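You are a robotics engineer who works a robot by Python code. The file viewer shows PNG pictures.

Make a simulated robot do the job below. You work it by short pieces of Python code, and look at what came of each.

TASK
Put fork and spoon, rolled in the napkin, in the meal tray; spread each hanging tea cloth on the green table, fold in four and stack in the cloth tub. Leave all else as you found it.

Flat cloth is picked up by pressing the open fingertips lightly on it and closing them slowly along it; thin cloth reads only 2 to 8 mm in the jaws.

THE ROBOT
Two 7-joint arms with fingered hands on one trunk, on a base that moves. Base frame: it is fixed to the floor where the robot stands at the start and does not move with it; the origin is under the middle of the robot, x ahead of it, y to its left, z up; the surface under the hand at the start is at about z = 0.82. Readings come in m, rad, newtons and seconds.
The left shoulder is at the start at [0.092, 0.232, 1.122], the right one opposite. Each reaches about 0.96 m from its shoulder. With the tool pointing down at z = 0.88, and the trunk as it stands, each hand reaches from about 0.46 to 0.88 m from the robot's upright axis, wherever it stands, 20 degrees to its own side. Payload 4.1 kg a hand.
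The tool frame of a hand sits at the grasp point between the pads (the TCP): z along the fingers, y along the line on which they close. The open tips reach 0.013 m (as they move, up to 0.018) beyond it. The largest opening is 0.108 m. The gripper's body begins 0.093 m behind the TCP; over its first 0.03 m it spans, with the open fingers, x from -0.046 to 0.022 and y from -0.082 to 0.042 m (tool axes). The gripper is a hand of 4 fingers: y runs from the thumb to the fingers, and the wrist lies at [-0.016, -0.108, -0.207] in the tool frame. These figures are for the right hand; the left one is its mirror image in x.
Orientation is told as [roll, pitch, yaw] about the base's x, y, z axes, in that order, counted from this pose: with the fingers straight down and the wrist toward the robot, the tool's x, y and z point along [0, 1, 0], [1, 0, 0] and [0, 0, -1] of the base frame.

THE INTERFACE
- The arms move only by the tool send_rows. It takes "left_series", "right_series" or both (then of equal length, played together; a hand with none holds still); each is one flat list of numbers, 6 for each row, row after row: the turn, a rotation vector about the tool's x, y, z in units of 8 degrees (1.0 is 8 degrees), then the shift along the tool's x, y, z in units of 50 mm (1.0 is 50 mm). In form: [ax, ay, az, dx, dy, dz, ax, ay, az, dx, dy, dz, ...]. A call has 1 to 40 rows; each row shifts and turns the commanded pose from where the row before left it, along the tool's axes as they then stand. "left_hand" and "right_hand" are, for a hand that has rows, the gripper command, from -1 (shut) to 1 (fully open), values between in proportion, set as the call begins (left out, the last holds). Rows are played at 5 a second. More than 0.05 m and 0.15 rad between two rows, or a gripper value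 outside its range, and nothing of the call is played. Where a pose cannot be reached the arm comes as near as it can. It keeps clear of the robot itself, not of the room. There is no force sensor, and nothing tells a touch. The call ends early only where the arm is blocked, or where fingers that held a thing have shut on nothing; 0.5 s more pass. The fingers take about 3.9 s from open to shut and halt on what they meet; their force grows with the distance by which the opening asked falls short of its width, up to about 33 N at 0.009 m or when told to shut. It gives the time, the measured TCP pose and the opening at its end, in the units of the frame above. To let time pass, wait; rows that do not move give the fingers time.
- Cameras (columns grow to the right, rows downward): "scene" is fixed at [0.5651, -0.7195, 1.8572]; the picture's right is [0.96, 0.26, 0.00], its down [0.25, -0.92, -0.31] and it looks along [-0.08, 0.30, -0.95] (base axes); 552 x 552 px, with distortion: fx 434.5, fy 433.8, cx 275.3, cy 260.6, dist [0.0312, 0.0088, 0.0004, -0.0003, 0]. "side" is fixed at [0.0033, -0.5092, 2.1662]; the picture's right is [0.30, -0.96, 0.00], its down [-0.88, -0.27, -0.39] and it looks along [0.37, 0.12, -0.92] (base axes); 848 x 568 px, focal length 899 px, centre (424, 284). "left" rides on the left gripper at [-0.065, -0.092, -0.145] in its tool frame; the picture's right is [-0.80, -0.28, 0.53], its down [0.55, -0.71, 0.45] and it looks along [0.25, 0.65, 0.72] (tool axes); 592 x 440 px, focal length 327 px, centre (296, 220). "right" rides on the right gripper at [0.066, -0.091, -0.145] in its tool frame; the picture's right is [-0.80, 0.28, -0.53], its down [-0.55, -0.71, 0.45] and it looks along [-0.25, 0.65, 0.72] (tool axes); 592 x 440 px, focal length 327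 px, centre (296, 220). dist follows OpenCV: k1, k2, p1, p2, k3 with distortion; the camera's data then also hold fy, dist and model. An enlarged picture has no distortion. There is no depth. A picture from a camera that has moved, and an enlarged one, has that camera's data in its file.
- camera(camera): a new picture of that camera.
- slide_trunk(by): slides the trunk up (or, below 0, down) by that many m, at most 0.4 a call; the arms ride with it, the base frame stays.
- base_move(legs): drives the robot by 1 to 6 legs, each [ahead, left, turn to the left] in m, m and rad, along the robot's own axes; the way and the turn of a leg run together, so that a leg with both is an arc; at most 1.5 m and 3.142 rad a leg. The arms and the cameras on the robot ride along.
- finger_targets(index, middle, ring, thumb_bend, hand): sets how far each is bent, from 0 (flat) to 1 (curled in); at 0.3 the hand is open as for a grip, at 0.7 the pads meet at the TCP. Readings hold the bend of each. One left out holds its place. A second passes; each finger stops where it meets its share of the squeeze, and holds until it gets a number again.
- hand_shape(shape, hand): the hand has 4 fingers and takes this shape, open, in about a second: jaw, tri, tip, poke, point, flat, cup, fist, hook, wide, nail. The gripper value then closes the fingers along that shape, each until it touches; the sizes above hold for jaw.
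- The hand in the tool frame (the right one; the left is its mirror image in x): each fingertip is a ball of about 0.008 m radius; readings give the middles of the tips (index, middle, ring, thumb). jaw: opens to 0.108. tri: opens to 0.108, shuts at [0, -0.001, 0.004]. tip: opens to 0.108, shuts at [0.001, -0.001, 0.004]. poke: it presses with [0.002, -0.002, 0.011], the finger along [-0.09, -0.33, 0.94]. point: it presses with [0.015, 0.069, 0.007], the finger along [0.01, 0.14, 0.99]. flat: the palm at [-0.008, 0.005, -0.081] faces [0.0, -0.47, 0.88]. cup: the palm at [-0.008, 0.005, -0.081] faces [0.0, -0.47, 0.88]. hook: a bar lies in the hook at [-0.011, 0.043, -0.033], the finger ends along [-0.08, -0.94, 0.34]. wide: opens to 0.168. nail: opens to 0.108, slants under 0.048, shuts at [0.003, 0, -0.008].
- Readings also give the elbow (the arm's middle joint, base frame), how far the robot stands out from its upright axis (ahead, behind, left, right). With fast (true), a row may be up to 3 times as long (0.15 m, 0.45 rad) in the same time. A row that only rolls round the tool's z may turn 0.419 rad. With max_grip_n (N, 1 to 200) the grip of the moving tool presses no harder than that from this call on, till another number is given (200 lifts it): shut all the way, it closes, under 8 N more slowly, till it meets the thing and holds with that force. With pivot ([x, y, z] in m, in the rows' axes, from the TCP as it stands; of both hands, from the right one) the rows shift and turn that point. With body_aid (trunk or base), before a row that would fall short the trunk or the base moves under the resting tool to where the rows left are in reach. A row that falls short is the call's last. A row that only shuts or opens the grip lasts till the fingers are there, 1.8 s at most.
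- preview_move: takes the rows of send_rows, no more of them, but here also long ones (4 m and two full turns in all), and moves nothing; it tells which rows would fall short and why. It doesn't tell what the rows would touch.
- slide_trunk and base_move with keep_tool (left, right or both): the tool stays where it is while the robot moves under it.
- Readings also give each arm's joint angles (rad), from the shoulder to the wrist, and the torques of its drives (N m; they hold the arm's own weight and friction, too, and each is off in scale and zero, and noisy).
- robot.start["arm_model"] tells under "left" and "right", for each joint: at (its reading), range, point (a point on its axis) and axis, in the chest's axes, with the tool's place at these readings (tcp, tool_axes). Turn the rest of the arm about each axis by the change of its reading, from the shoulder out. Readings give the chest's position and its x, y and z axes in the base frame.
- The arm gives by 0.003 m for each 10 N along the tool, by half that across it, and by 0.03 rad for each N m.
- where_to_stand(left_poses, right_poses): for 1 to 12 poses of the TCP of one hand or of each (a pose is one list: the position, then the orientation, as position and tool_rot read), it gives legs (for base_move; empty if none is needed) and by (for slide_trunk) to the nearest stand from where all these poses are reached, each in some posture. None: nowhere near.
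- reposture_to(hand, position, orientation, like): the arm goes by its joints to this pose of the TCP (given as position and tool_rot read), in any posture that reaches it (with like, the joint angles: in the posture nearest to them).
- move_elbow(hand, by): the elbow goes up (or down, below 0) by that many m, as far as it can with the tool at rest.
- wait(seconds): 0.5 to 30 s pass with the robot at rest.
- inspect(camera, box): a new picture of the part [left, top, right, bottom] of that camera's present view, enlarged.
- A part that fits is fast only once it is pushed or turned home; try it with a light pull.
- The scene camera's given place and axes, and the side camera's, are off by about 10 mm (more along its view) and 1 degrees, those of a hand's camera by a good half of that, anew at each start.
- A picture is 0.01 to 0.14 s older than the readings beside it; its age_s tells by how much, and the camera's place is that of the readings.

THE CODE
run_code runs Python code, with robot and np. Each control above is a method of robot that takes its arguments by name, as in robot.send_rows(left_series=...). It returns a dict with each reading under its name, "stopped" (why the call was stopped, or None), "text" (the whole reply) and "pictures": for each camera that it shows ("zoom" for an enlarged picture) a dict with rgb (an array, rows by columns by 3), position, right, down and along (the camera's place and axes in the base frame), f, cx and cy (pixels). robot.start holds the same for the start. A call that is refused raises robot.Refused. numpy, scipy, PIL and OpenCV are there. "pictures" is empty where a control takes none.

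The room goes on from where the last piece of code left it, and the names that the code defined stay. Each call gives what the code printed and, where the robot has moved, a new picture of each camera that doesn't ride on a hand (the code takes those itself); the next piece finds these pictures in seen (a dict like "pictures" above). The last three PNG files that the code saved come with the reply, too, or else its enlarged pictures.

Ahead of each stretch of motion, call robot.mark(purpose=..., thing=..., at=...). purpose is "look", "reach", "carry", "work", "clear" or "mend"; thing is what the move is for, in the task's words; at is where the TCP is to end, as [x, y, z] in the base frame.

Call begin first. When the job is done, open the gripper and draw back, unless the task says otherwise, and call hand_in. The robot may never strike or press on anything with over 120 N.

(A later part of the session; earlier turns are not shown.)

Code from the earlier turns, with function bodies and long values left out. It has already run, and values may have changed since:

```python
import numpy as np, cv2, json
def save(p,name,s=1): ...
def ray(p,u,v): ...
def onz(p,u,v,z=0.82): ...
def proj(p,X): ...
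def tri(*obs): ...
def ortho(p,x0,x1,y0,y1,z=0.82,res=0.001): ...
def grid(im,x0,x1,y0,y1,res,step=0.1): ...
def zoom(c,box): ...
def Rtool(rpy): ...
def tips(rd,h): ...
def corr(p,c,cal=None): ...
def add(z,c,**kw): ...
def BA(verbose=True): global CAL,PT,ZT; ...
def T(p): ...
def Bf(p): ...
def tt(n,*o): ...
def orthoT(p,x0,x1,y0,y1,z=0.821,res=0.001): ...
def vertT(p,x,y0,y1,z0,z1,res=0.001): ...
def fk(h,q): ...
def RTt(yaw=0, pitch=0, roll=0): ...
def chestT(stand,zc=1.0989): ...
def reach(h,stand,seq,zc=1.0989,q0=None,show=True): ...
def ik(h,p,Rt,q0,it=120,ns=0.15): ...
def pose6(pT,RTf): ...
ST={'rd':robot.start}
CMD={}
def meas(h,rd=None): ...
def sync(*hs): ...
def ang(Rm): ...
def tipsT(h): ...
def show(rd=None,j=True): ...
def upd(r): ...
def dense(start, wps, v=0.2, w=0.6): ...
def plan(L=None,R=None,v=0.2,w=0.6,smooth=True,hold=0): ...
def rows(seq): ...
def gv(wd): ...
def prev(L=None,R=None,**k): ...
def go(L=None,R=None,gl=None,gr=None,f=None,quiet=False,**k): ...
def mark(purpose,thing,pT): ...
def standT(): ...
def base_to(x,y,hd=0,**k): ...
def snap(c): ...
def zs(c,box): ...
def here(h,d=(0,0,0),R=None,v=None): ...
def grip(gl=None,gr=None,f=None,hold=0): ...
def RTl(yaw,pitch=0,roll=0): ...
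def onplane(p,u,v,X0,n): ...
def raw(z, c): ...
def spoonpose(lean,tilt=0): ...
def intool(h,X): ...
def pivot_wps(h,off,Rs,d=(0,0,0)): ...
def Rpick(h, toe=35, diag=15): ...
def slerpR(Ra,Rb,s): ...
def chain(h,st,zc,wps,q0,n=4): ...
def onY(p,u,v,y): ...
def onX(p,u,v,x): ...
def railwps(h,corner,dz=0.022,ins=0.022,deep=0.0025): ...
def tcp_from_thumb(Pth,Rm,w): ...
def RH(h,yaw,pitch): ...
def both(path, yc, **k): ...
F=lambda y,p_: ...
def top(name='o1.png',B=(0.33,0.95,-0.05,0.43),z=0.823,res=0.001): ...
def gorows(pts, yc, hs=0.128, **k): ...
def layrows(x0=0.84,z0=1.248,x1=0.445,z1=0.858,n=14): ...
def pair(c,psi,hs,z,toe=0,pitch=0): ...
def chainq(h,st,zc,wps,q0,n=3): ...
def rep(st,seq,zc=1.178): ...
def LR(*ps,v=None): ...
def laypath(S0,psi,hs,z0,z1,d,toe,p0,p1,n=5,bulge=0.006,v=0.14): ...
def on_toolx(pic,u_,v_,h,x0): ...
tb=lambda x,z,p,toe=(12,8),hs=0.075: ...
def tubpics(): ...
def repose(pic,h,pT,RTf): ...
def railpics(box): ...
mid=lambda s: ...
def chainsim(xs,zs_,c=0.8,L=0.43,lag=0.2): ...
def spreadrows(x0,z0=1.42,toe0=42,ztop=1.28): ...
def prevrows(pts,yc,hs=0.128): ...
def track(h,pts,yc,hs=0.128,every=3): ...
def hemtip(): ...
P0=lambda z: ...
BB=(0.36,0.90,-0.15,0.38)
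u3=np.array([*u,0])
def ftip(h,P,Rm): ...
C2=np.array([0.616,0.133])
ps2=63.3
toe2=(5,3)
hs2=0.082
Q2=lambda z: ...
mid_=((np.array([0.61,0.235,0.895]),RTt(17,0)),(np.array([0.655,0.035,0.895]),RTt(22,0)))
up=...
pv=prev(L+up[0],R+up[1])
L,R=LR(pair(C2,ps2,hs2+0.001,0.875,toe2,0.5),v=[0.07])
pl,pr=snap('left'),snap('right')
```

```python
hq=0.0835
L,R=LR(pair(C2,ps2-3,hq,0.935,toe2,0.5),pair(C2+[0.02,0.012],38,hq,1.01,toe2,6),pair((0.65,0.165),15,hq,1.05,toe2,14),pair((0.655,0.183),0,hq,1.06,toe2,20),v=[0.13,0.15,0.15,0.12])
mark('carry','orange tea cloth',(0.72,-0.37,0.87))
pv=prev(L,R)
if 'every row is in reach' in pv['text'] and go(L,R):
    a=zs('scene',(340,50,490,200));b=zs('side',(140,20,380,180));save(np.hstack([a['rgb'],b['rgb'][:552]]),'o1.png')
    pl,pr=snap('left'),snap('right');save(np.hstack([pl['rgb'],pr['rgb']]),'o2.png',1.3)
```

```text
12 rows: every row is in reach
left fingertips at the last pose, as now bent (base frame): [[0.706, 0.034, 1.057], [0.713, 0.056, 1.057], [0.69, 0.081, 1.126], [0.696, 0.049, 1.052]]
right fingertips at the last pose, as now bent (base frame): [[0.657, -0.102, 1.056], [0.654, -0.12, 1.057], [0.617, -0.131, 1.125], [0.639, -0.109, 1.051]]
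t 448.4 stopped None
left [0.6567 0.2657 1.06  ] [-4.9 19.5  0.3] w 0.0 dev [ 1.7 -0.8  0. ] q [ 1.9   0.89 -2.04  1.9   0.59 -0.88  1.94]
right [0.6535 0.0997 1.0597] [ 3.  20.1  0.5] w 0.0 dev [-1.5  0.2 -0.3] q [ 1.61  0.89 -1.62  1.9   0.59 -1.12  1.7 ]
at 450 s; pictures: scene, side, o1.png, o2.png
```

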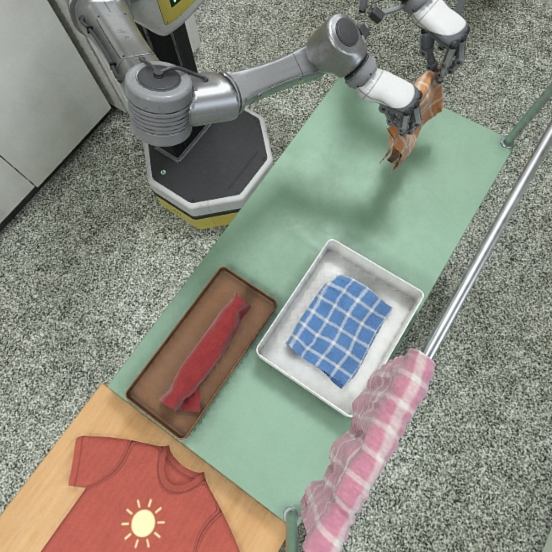

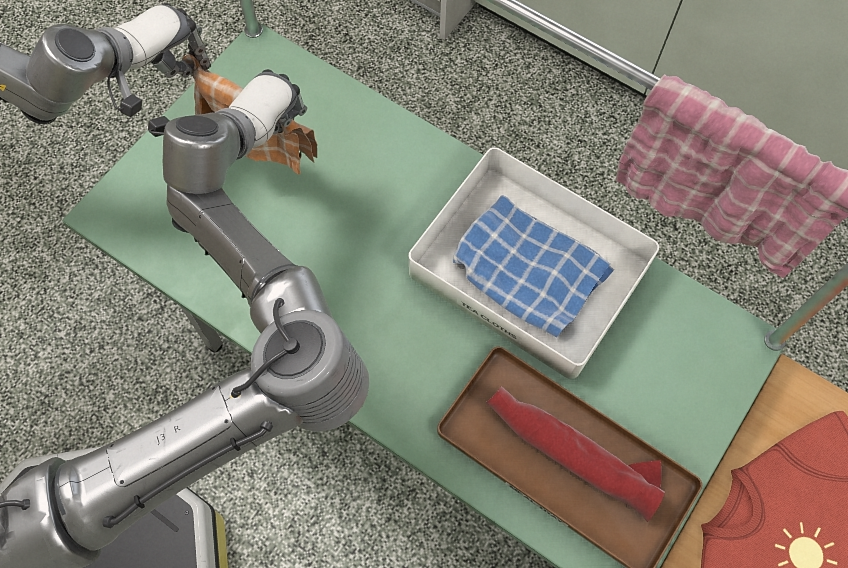

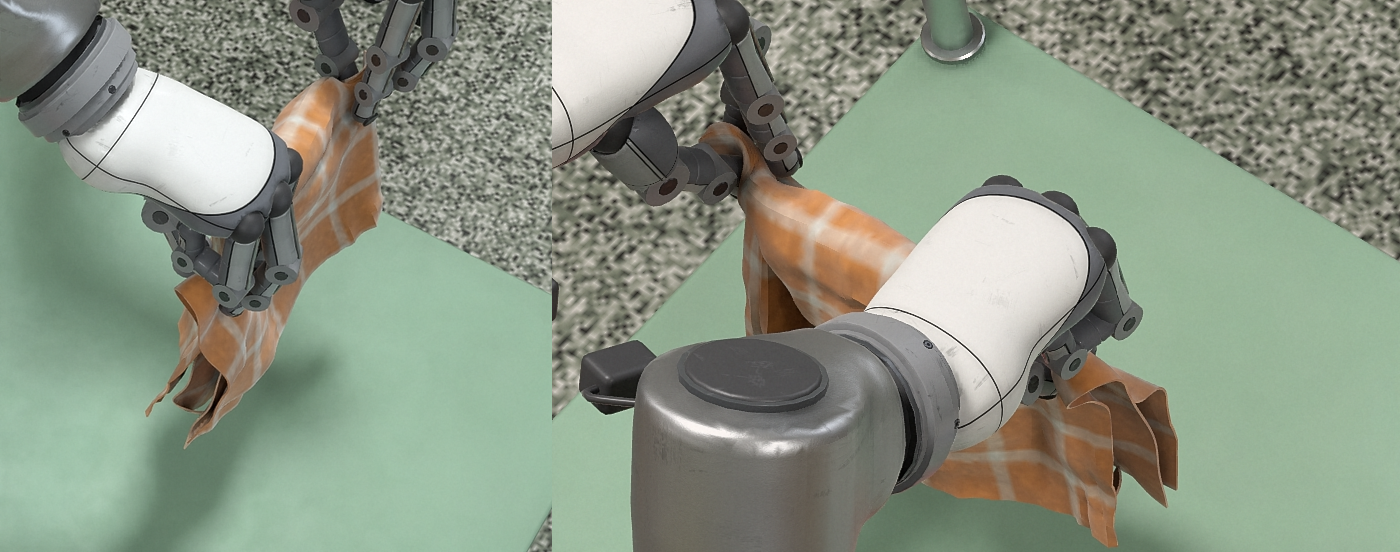

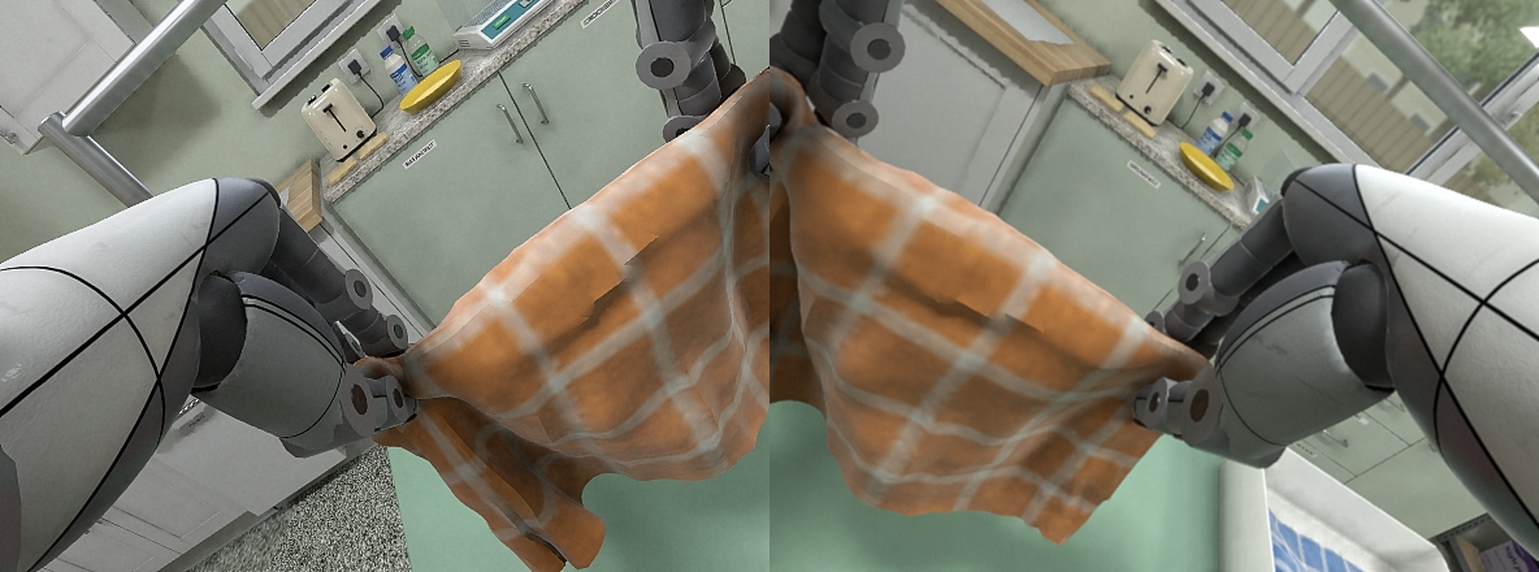

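```python
for n_,pa,pb in (('near outer',(148,417),(1115,547)),('far outer',(186,448),(1177,490)),('far inner',(200,418),(1166,506))):
    tt(n_,(a,*pa),(b,pb[0]-552,pb[1]))
tt('near hem mid',(pl,728/1.3,468/1.3),(pr,(945-770)/1.3,513/1.3))
tt('near stripe mid',(pl,707/1.3,447/1.3),(pr,(968-770)/1.3,475/1.3))
tt('near stripe left',(pl,597/1.3,432/1.3),(pr,(886-770)/1.3,482/1.3))
r=base_to(-0.03,-0.282,0);show()
a,b,pl,pr=tubpics()
```

```text
near outer [0.6395 0.0788 0.9369] [0.0001, 0.0001]
far outer [0.6726 0.0666 0.9493] [0.0018, 0.0018]
far inner [0.667  0.0748 0.9541] [0.0092, 0.0092]
near hem mid [0.7414 0.1198 0.6843] [0.0114, 0.0114]
near stripe mid [0.6789 0.1432 0.8629] [0.0167, 0.0167]
near stripe left [0.5861 0.1858 1.0403] [0.0226, 0.0226]
stand [-0.0255 -0.2861  0.0081] None
t 453.1 stopped None
left [ 0.7274 -0.1912  1.0604] [-4.7 19.9  0.2] w 0.0 dev [0. 0. 0.] q [ 1.9   0.9  -2.04  1.91  0.58 -0.87  1.94]
right [ 0.7263 -0.3571  1.0598] [ 3.7 20.   0.2] w 0.0 dev [0. 0. 0.] q [ 1.61  0.88 -1.62  1.9   0.59 -1.12  1.69]
at 453 s; pictures: scene, side, o1.png, o2.png
```

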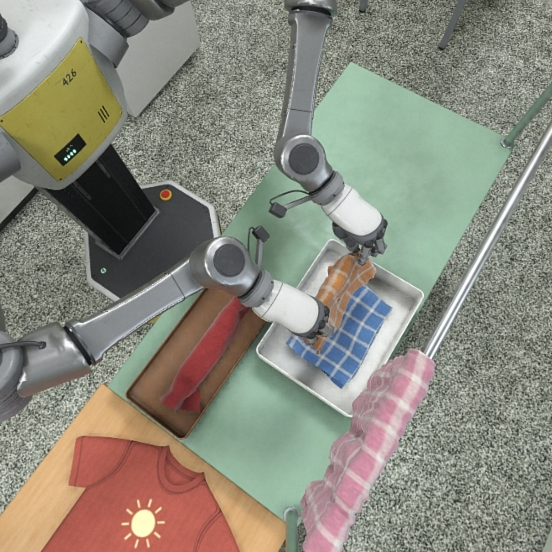

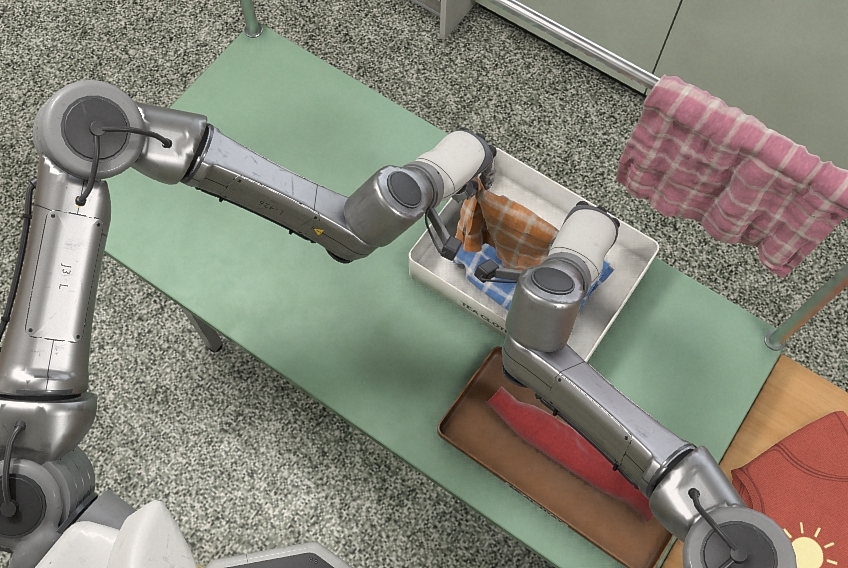

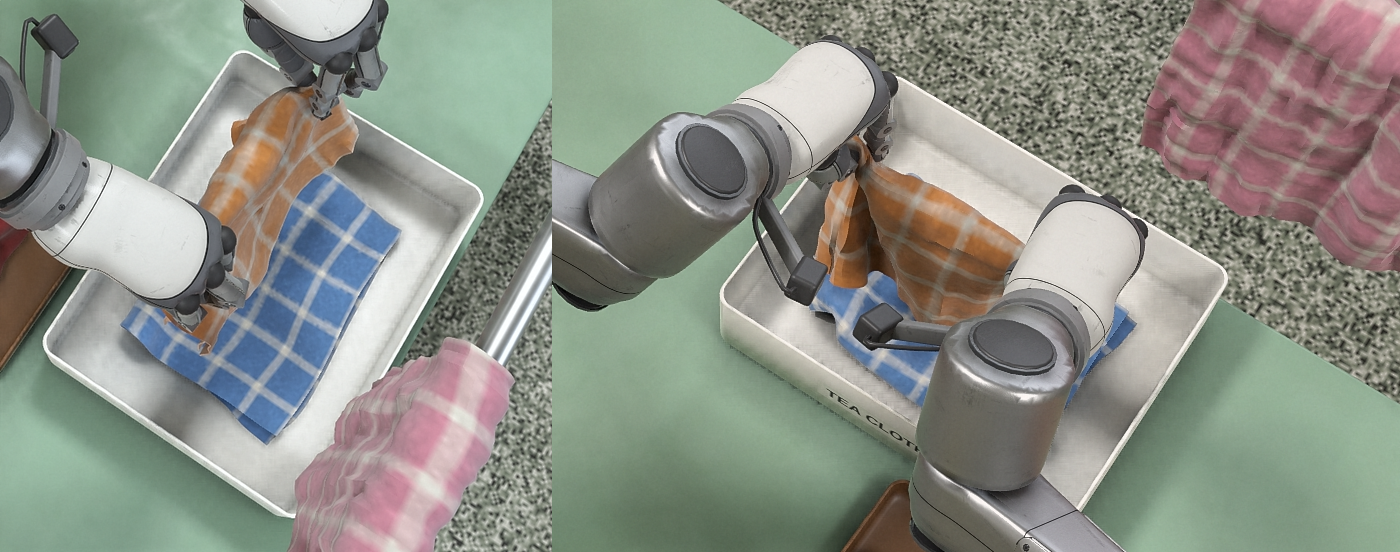

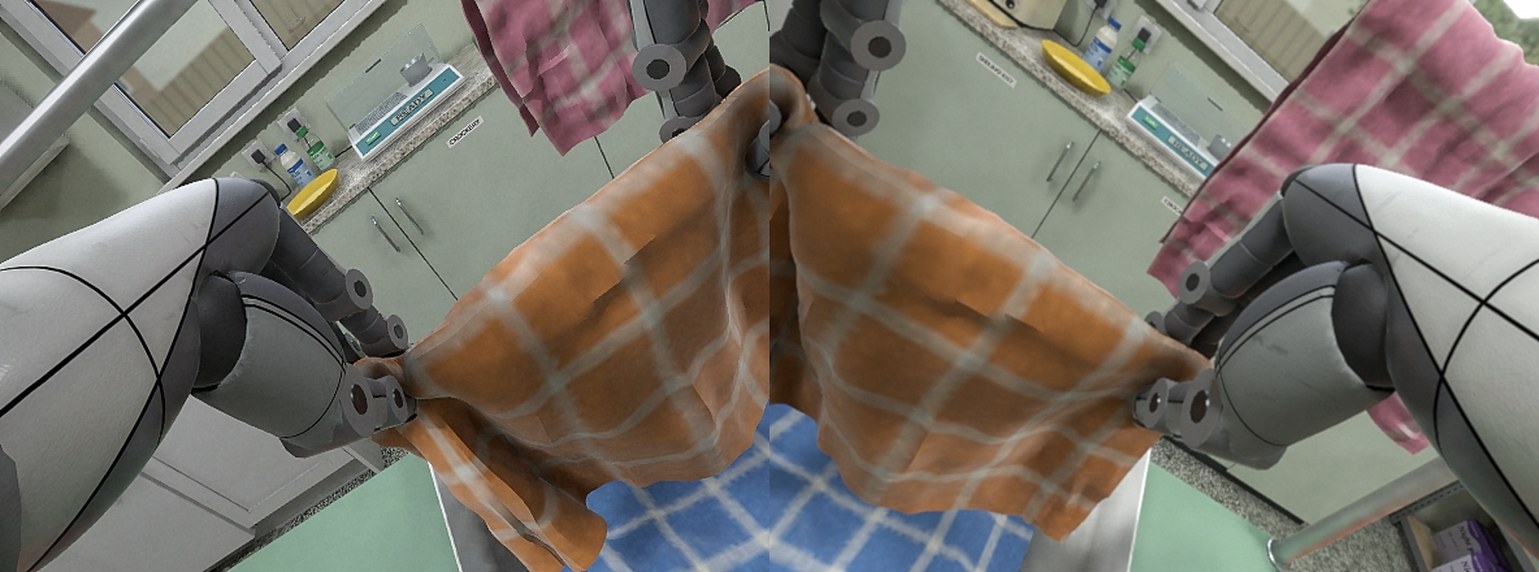

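```python
YT=-0.284
tb=lambda x,z,p,toe=(5,4),hs=0.0835:pair((x,YT),0,hs,z,toe,p)
L,R=LR(tb(0.775,1.025,34),tb(0.815,0.995,46),tb(0.843,0.977,50),tb(0.849,0.950,48),tb(0.81,0.945,43),tb(0.772,0.925,36),v=[0.12,0.1,0.08,0.06,0.07,0.08])
mark('carry','orange tea cloth',tb(0.72,0.867,12)[1][0])
pv=prev(L,R)
if 'every row is in reach' in pv['text']: go(L,R,smooth=False)
a,b,pl,pr=tubpics()
```

```text
15 rows: every row is in reach
left fingertips at the last pose, as now bent (base frame): [[0.669, -0.446, 0.923], [0.676, -0.424, 0.923], [0.637, -0.392, 0.98], [0.661, -0.432, 0.914]]
right fingertips at the last pose, as now bent (base frame): [[0.622, -0.584, 0.922], [0.619, -0.602, 0.923], [0.566, -0.609, 0.98], [0.606, -0.591, 0.913]]
t 457.4 stopped None
left [ 0.7714 -0.2017  0.9249] [-5.1 35.9  0.1] w 0.0 dev [-0.6 -1.2 -0.1] q [ 1.49  0.73 -1.98  1.63 -0.08 -1.01  2.24]
right [ 0.7726 -0.3681  0.9251] [ 4.  36.1 -0.1] w 0.0 dev [ 0.6 -0.6  0.1] q [ 1.27  0.75 -1.66  1.63 -0.11 -1.04  1.96]
at 457 s; pictures: scene, side, o1.png, o2.png
```

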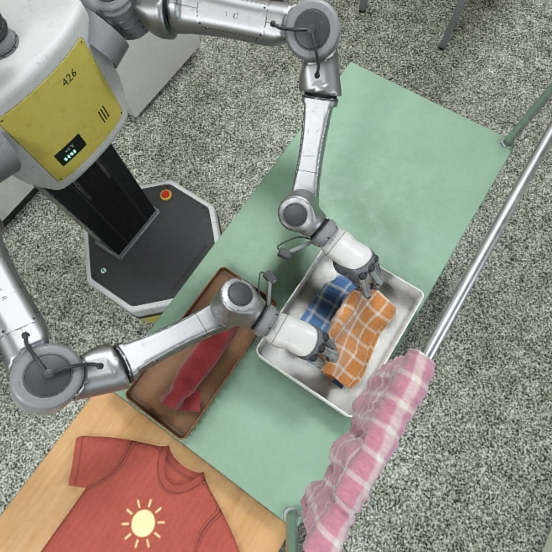

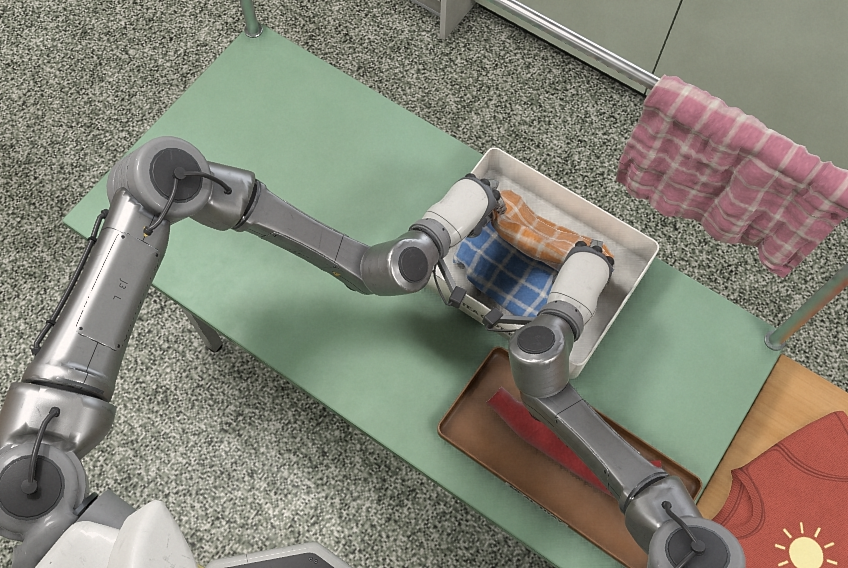

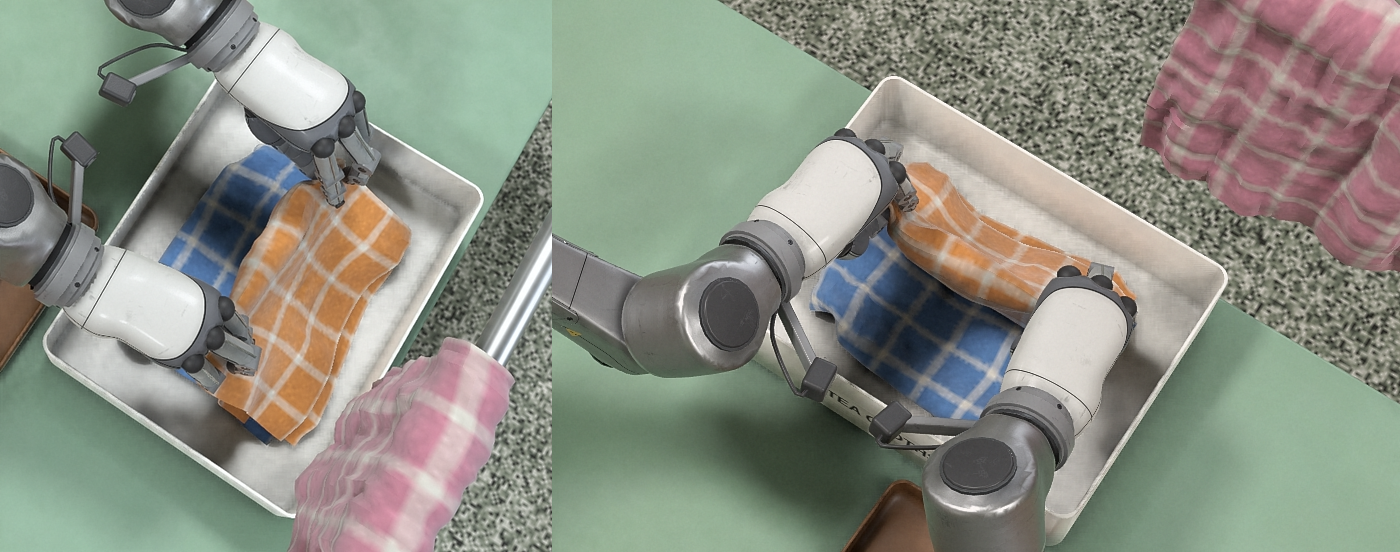

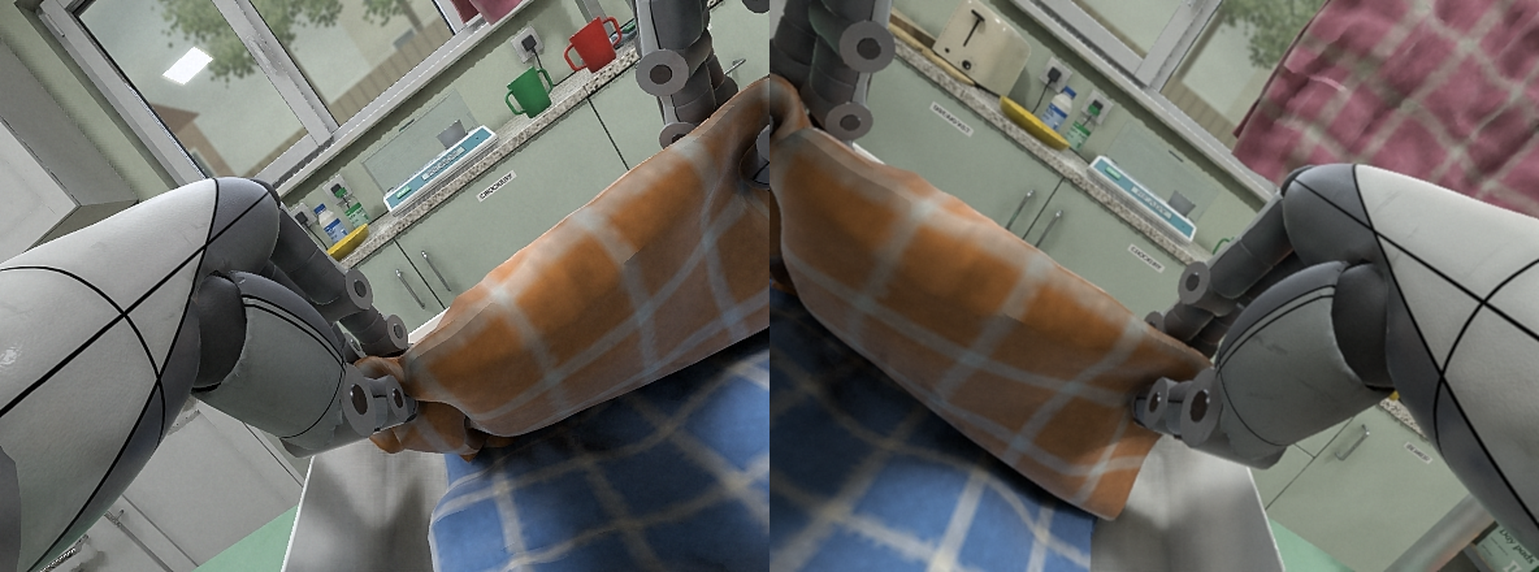

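```python
def tb2(x,zl,zr,p):
    l=tb(x,zl,p)[0];r_=tb(x,zr,p)[1];return (l,r_)
L,R=LR(tb2(0.738,0.902,0.897,26),tb2(0.714,0.882,0.874,15),tb2(0.713,0.874,0.865,12),v=[0.08,0.06,0.03])
pv=prev(L,R)
if 'every row is in reach' in pv['text']: go(L,R,smooth=False)
a,b,pl,pr=tubpics()
```

```text
8 rows: every row is in reach
left fingertips at the last pose, as now bent (base frame): [[0.612, -0.427, 0.87], [0.62, -0.405, 0.87], [0.605, -0.384, 0.942], [0.602, -0.411, 0.867]]
right fingertips at the last pose, as now bent (base frame): [[0.565, -0.565, 0.861], [0.563, -0.583, 0.861], [0.536, -0.596, 0.933], [0.548, -0.572, 0.859]]
t 460.2 stopped None
left [ 0.7123 -0.2018  0.8746] [-5.2 11.9 -0.1] w 0.0 dev [-0.7 -1.3  0.6] q [ 1.61  0.73 -2.07  1.75  0.41 -0.84  2.05]
right [ 0.7137 -0.3687  0.8643] [ 4.1 11.8  0.1] w 0.0 dev [ 0.7 -1.2 -0.7] q [ 1.35  0.77 -1.72  1.74  0.41 -1.    1.77]
at 460 s; pictures: scene, side, o1.png, o2.png
```

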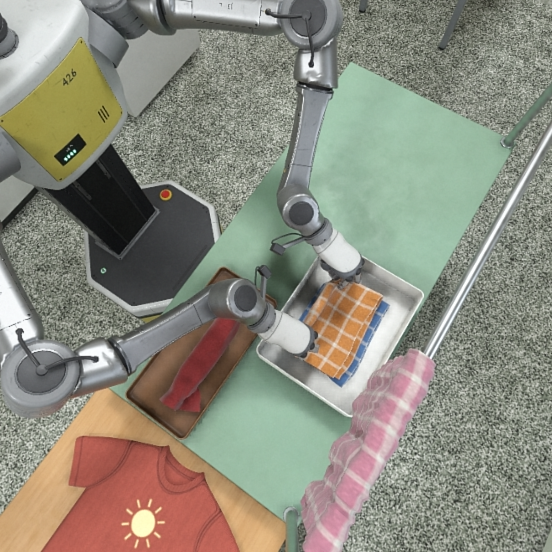

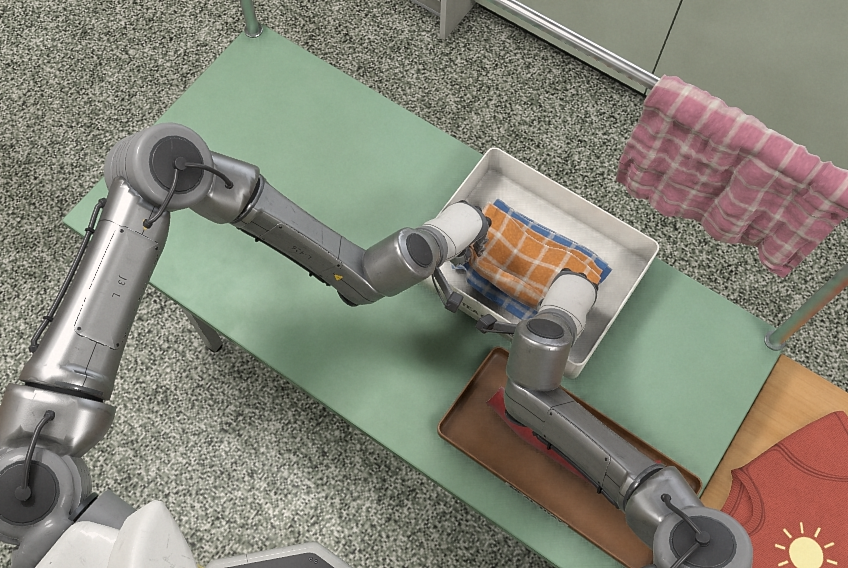

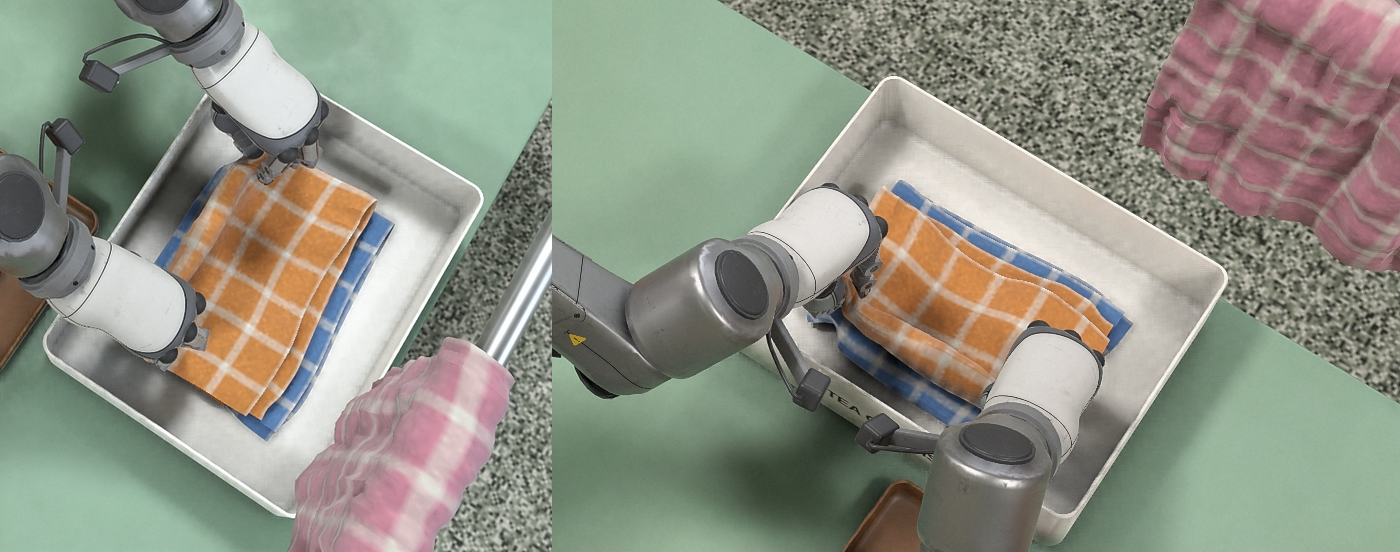

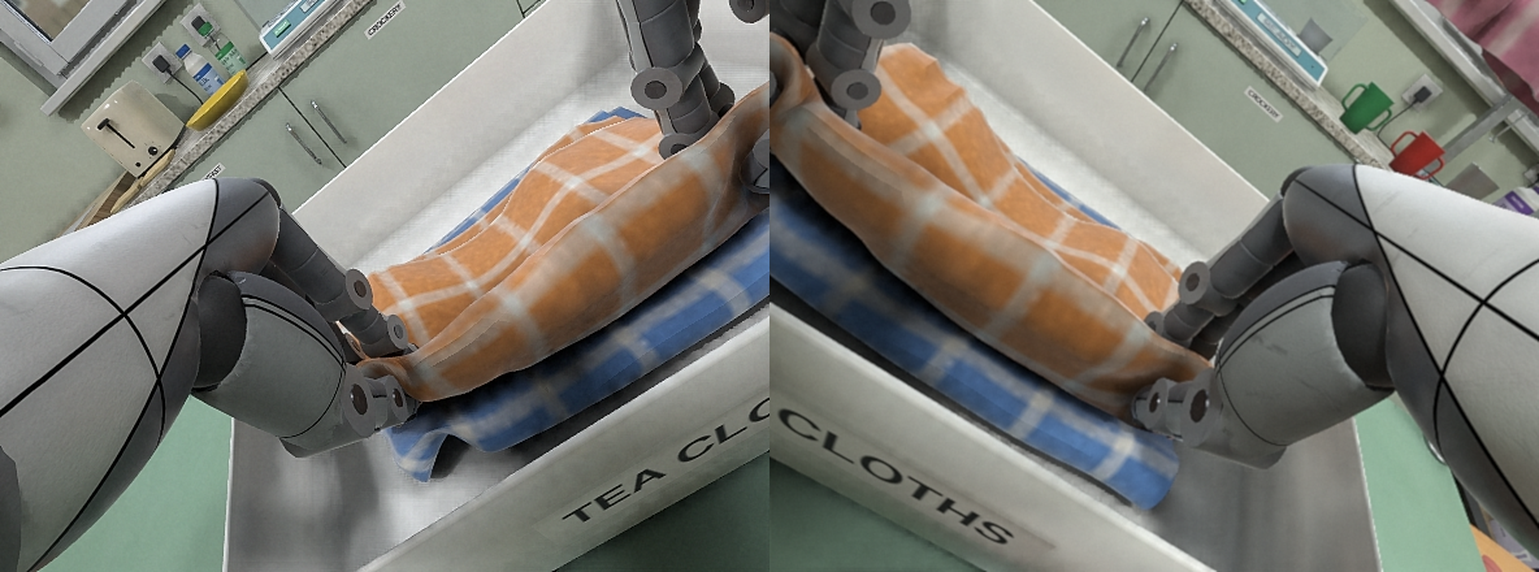

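```python
mark('clear','orange tea cloth',(0.70,-0.385,0.96))
L,R=LR(tb2(0.714,0.879,0.871,9),v=[0.02]);go(L,R,gl=0.06,gr=0.06,hold=3,quiet=True)
def tb3(x,zl,zr,p,hs,toe): return (tb(x,zl,p,toe,hs)[0],tb(x,zr,p,toe,hs)[1])
L,R=LR(tb3(0.706,0.889,0.882,3,0.09,(6,5)),tb3(0.698,0.915,0.91,1,0.096,(12,12)),tb3(0.695,0.96,0.96,8,0.10,(18,18)),v=[0.04,0.07,0.12])
pv=prev(L,R)
if 'every row is in reach' in pv['text']: go(L,R)
a,b,pl,pr=tubpics()
```

```text
7 rows: every row is in reach
left fingertips at the last pose, as now bent (base frame): [[0.625, -0.425, 0.962], [0.637, -0.41, 0.962], [0.604, -0.364, 1.018], [0.573, -0.369, 0.952]]
right fingertips at the last pose, as now bent (base frame): [[0.575, -0.575, 0.961], [0.575, -0.594, 0.961], [0.522, -0.612, 1.018], [0.501, -0.588, 0.951]]
t 463.9 stopped None
left [ 0.6938 -0.1848  0.9603] [-18.    7.9   0.1] w 0.0598 dev [-1.2 -0.8  0.3] q [ 1.8   0.89 -2.11  1.88  0.6  -0.6   1.76]
right [ 0.6951 -0.3852  0.9597] [18.1  8.1  0.1] w 0.0578 dev [ 0.1 -1.2 -0.3] q [ 1.52  0.96 -1.71  1.9   0.7  -0.81  1.44]
at 464 s; pictures: scene, side, o1.png, o2.png
```

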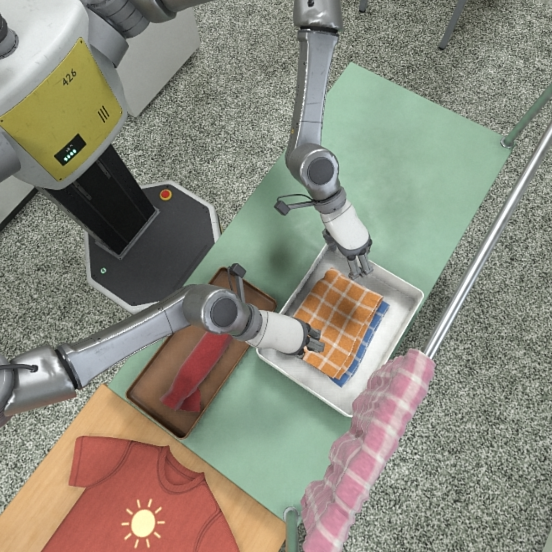

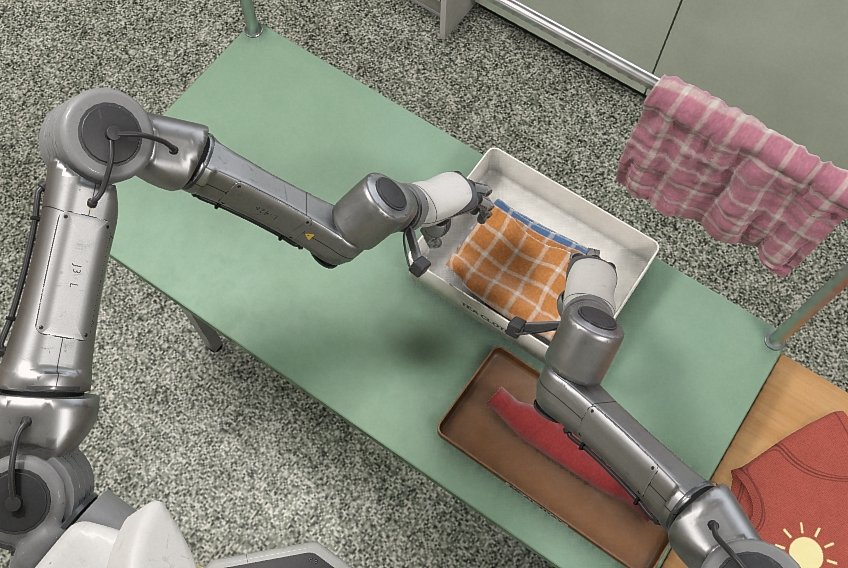

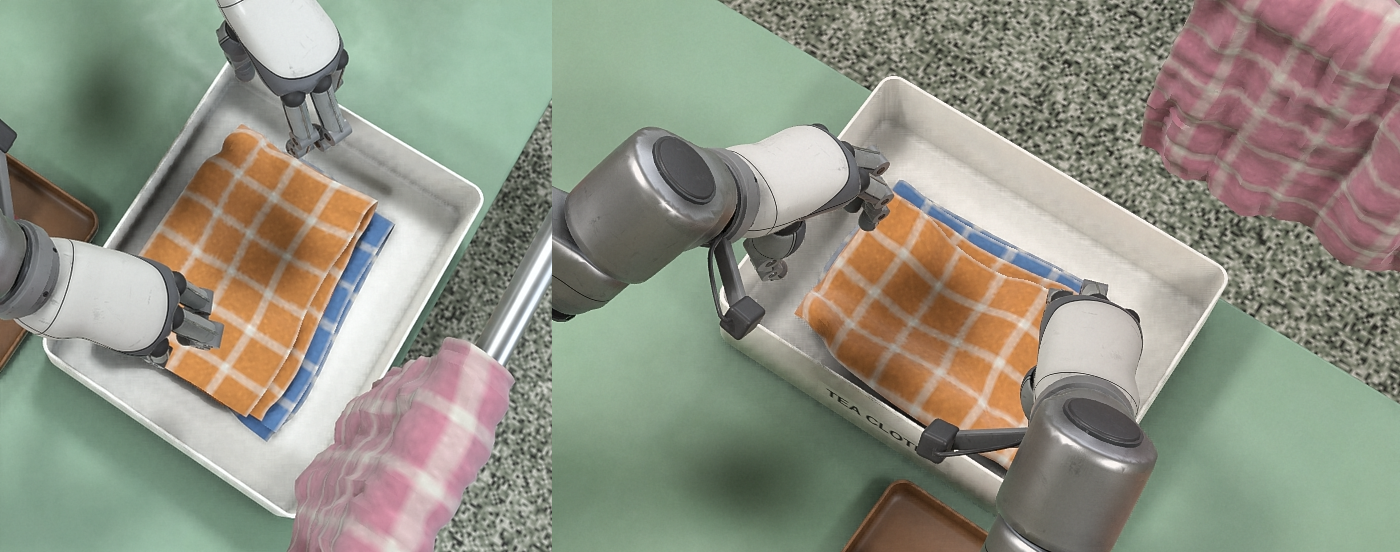

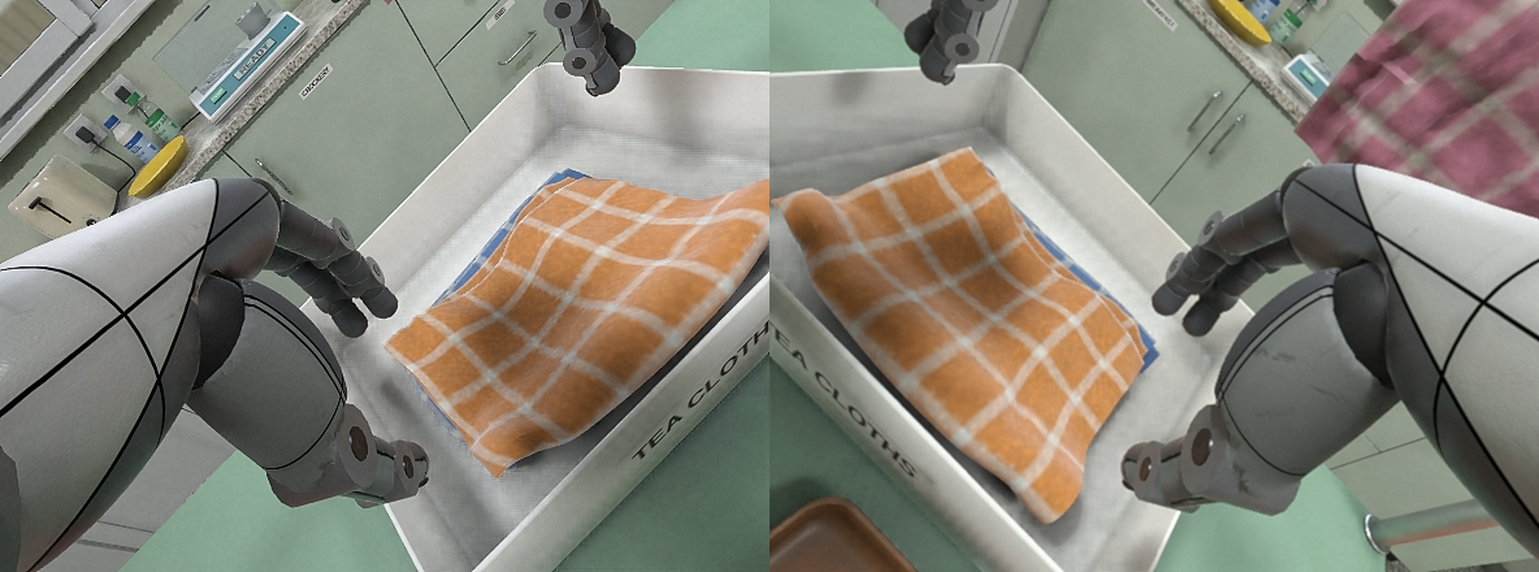

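```python
o1=zs('side',(600,60,848,290));o2=zs('scene',(270,335,450,552));save(np.hstack([o1['rgb'][:552],o2['rgb']]),'o1.png')
s3=snap('side');print('post base',T(onz(s3,776,340,0.823)),T(onz(snap('scene'),291,513,0.823)))
```

```text
post base [ 0.8819 -0.6767  0.823 ] [ 0.8782 -0.6716  0.823 ]
at 464 s; pictures: o1.png
```

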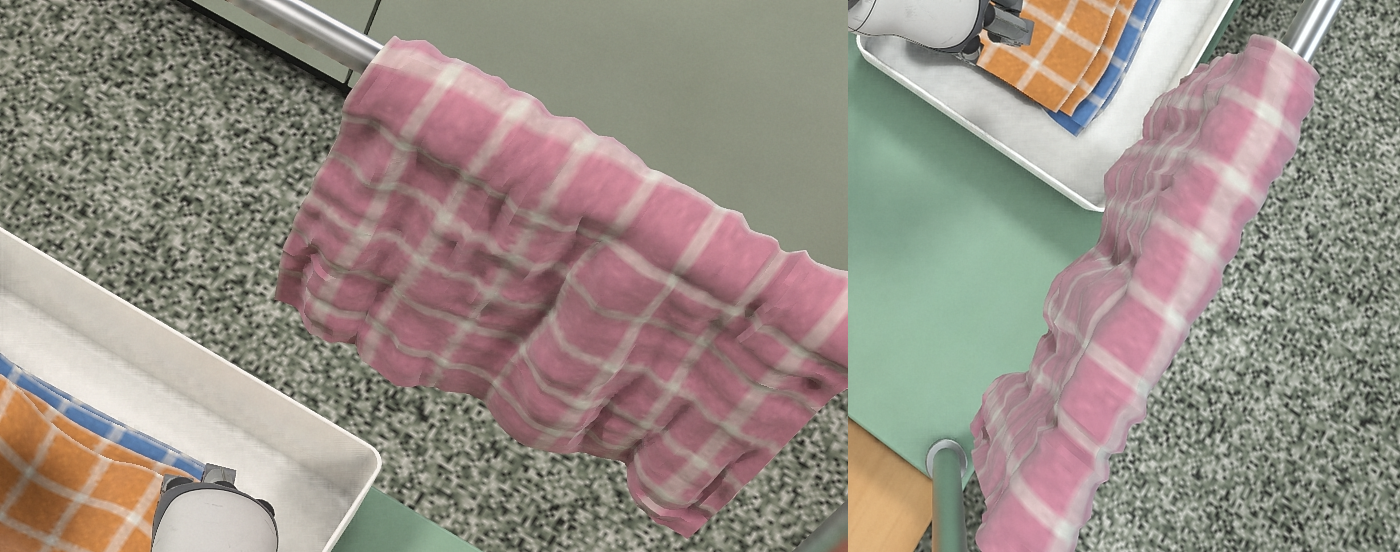

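```python
yo=-0.479
mark('reach','pink tea cloth',(0.86,-0.60,1.058))
r=base_to(0.026,yo,0)
W={h:[((0.755,yo+sg*0.122,1.022),slerpR(CMD[h][1],Rpick(h,40),0.45)),((0.778,yo+sg*0.138,1.06),Rpick(h,40))] for h,sg in (('left',1),('right',-1))}
pv=prev(W['left'],W['right'])
if not r['stopped'] and 'every row is in reach' in pv['text']:
    a0,b0=snap('left'),snap('right')
    go(W['left'],W['right'],gl=0.05,gr=0.05)
    print(T(ST['rd']['left_elbow']),T(ST['rd']['right_elbow']))
    a1,b1=snap('left'),snap('right');save(np.vstack([np.hstack([a0['rgb'],b0['rgb']]),np.hstack([a1['rgb'],b1['rgb']])]),'o1.png',1.3)
```

```text
stand [ 0.0254 -0.4708  0.0081] None
19 rows: every row is in reach
left fingertips at the last pose, as now bent (base frame): [[0.6, -0.593, 1.058], [0.601, -0.588, 1.077], [0.607, -0.509, 1.074], [0.664, -0.55, 1.057]]
right fingertips at the last pose, as now bent (base frame): [[0.535, -0.792, 1.059], [0.533, -0.797, 1.077], [0.489, -0.864, 1.075], [0.561, -0.864, 1.057]]
t 470.9 stopped None
left [ 0.7784 -0.3402  1.0601] [  0.4 130.2  75. ] w 0.0499 dev [0.4 0.8 0.1] q [ 1.34  1.   -1.62  1.19 -2.41 -1.1   2.59]
right [ 0.7785 -0.6155  1.0593] [  0.5 129.6 -74.8] w 0.0487 dev [ 0.5  1.5 -0.7] q [ 0.66  0.45 -0.17  1.14 -0.83  1.17  0.13]
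[ 0.4222 -0.0082  1.193 ] [ 0.3647 -0.8461  0.932 ]
at 471 s; pictures: scene, side, o1.png
```

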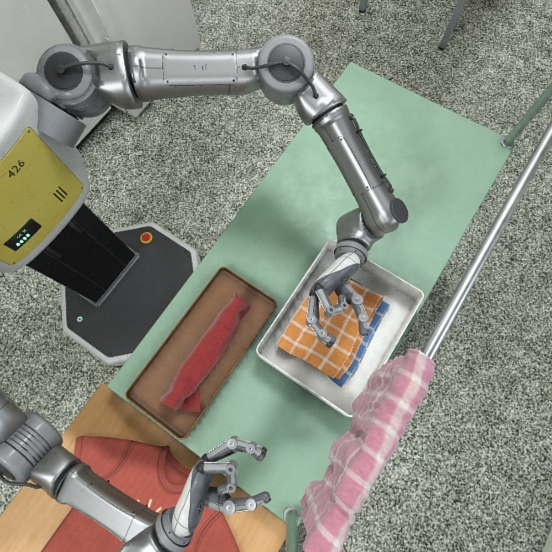

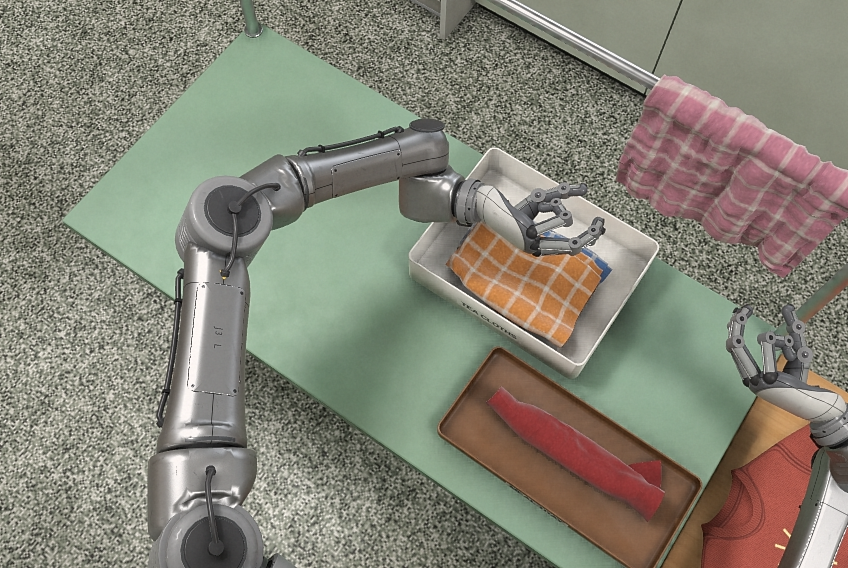

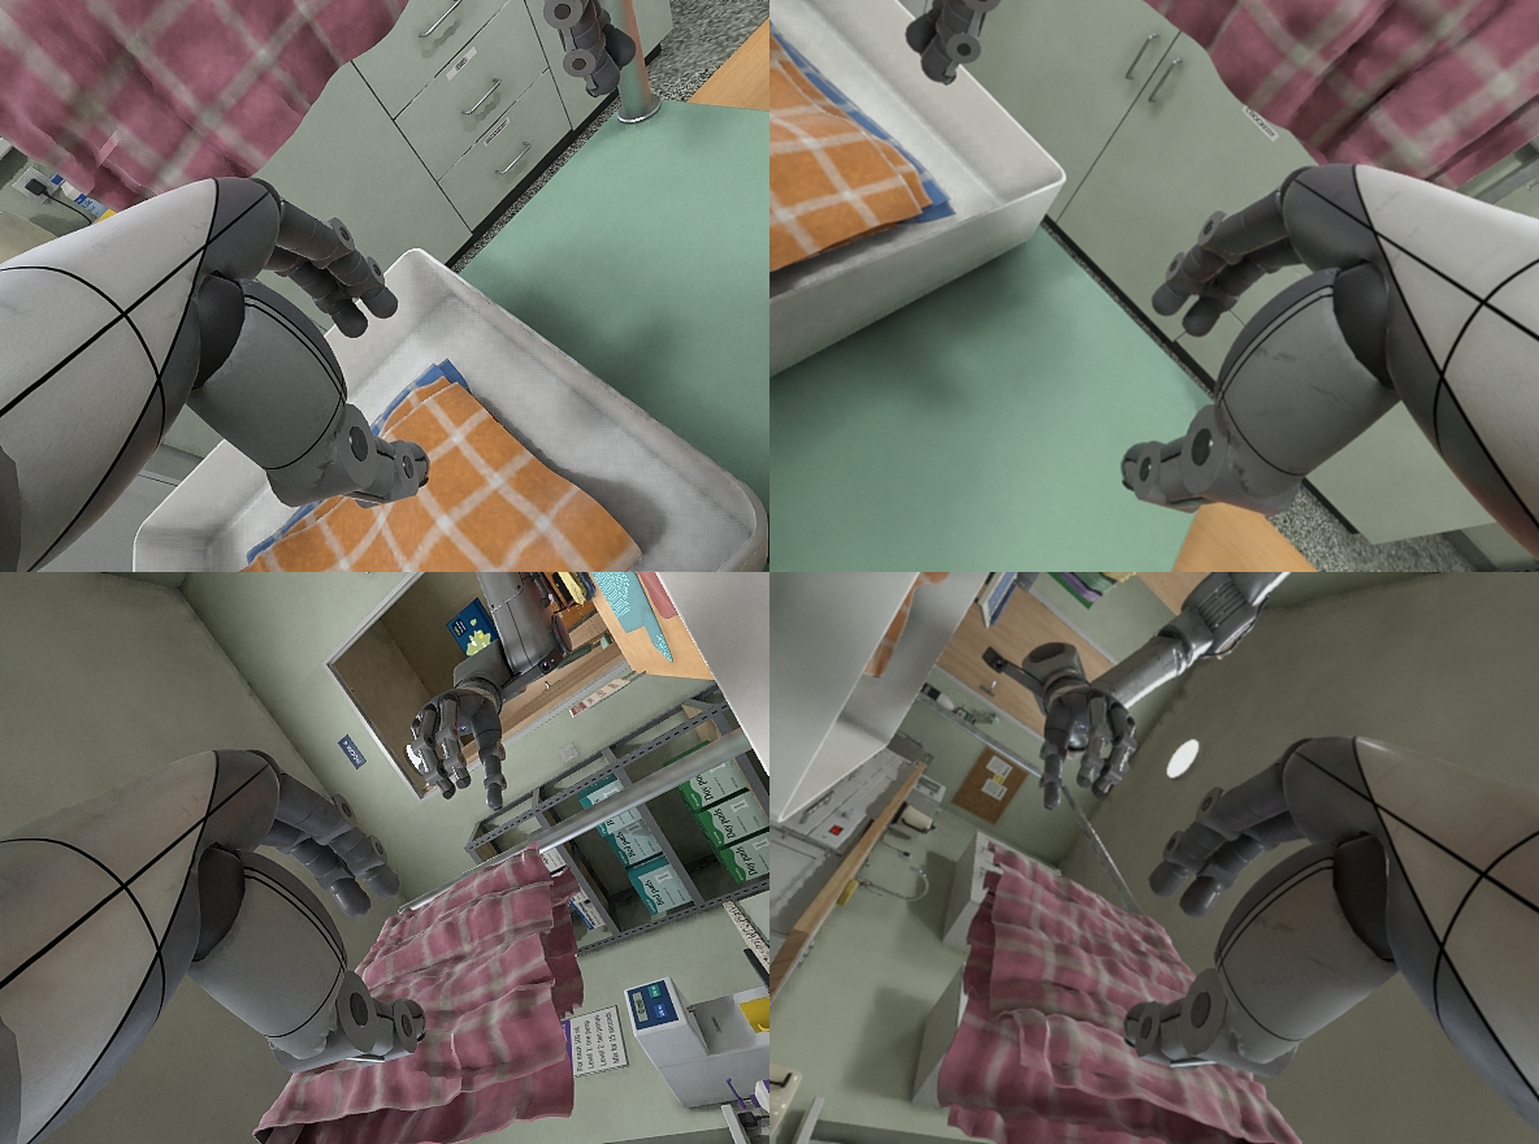

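```python
az=zs('left',(320,300,508,440));bz=zs('right',(100,300,288,440));c1=zs('side',(600,130,700,210));c2=zs('side',(748,200,848,285))
save(np.hstack([az['rgb'],bz['rgb']]),'o1.png',1.3);save(np.hstack([c1['rgb'],c2['rgb']]),'o2.png',0.9)
az2=zs('left',(380,185,470,255));bz2=zs('right',(130,185,220,255));save(np.hstack([az2['rgb'],bz2['rgb']]),'o3.png',1.2)
```

```text
at 471 s; pictures: o1.png, o2.png, o3.png
```

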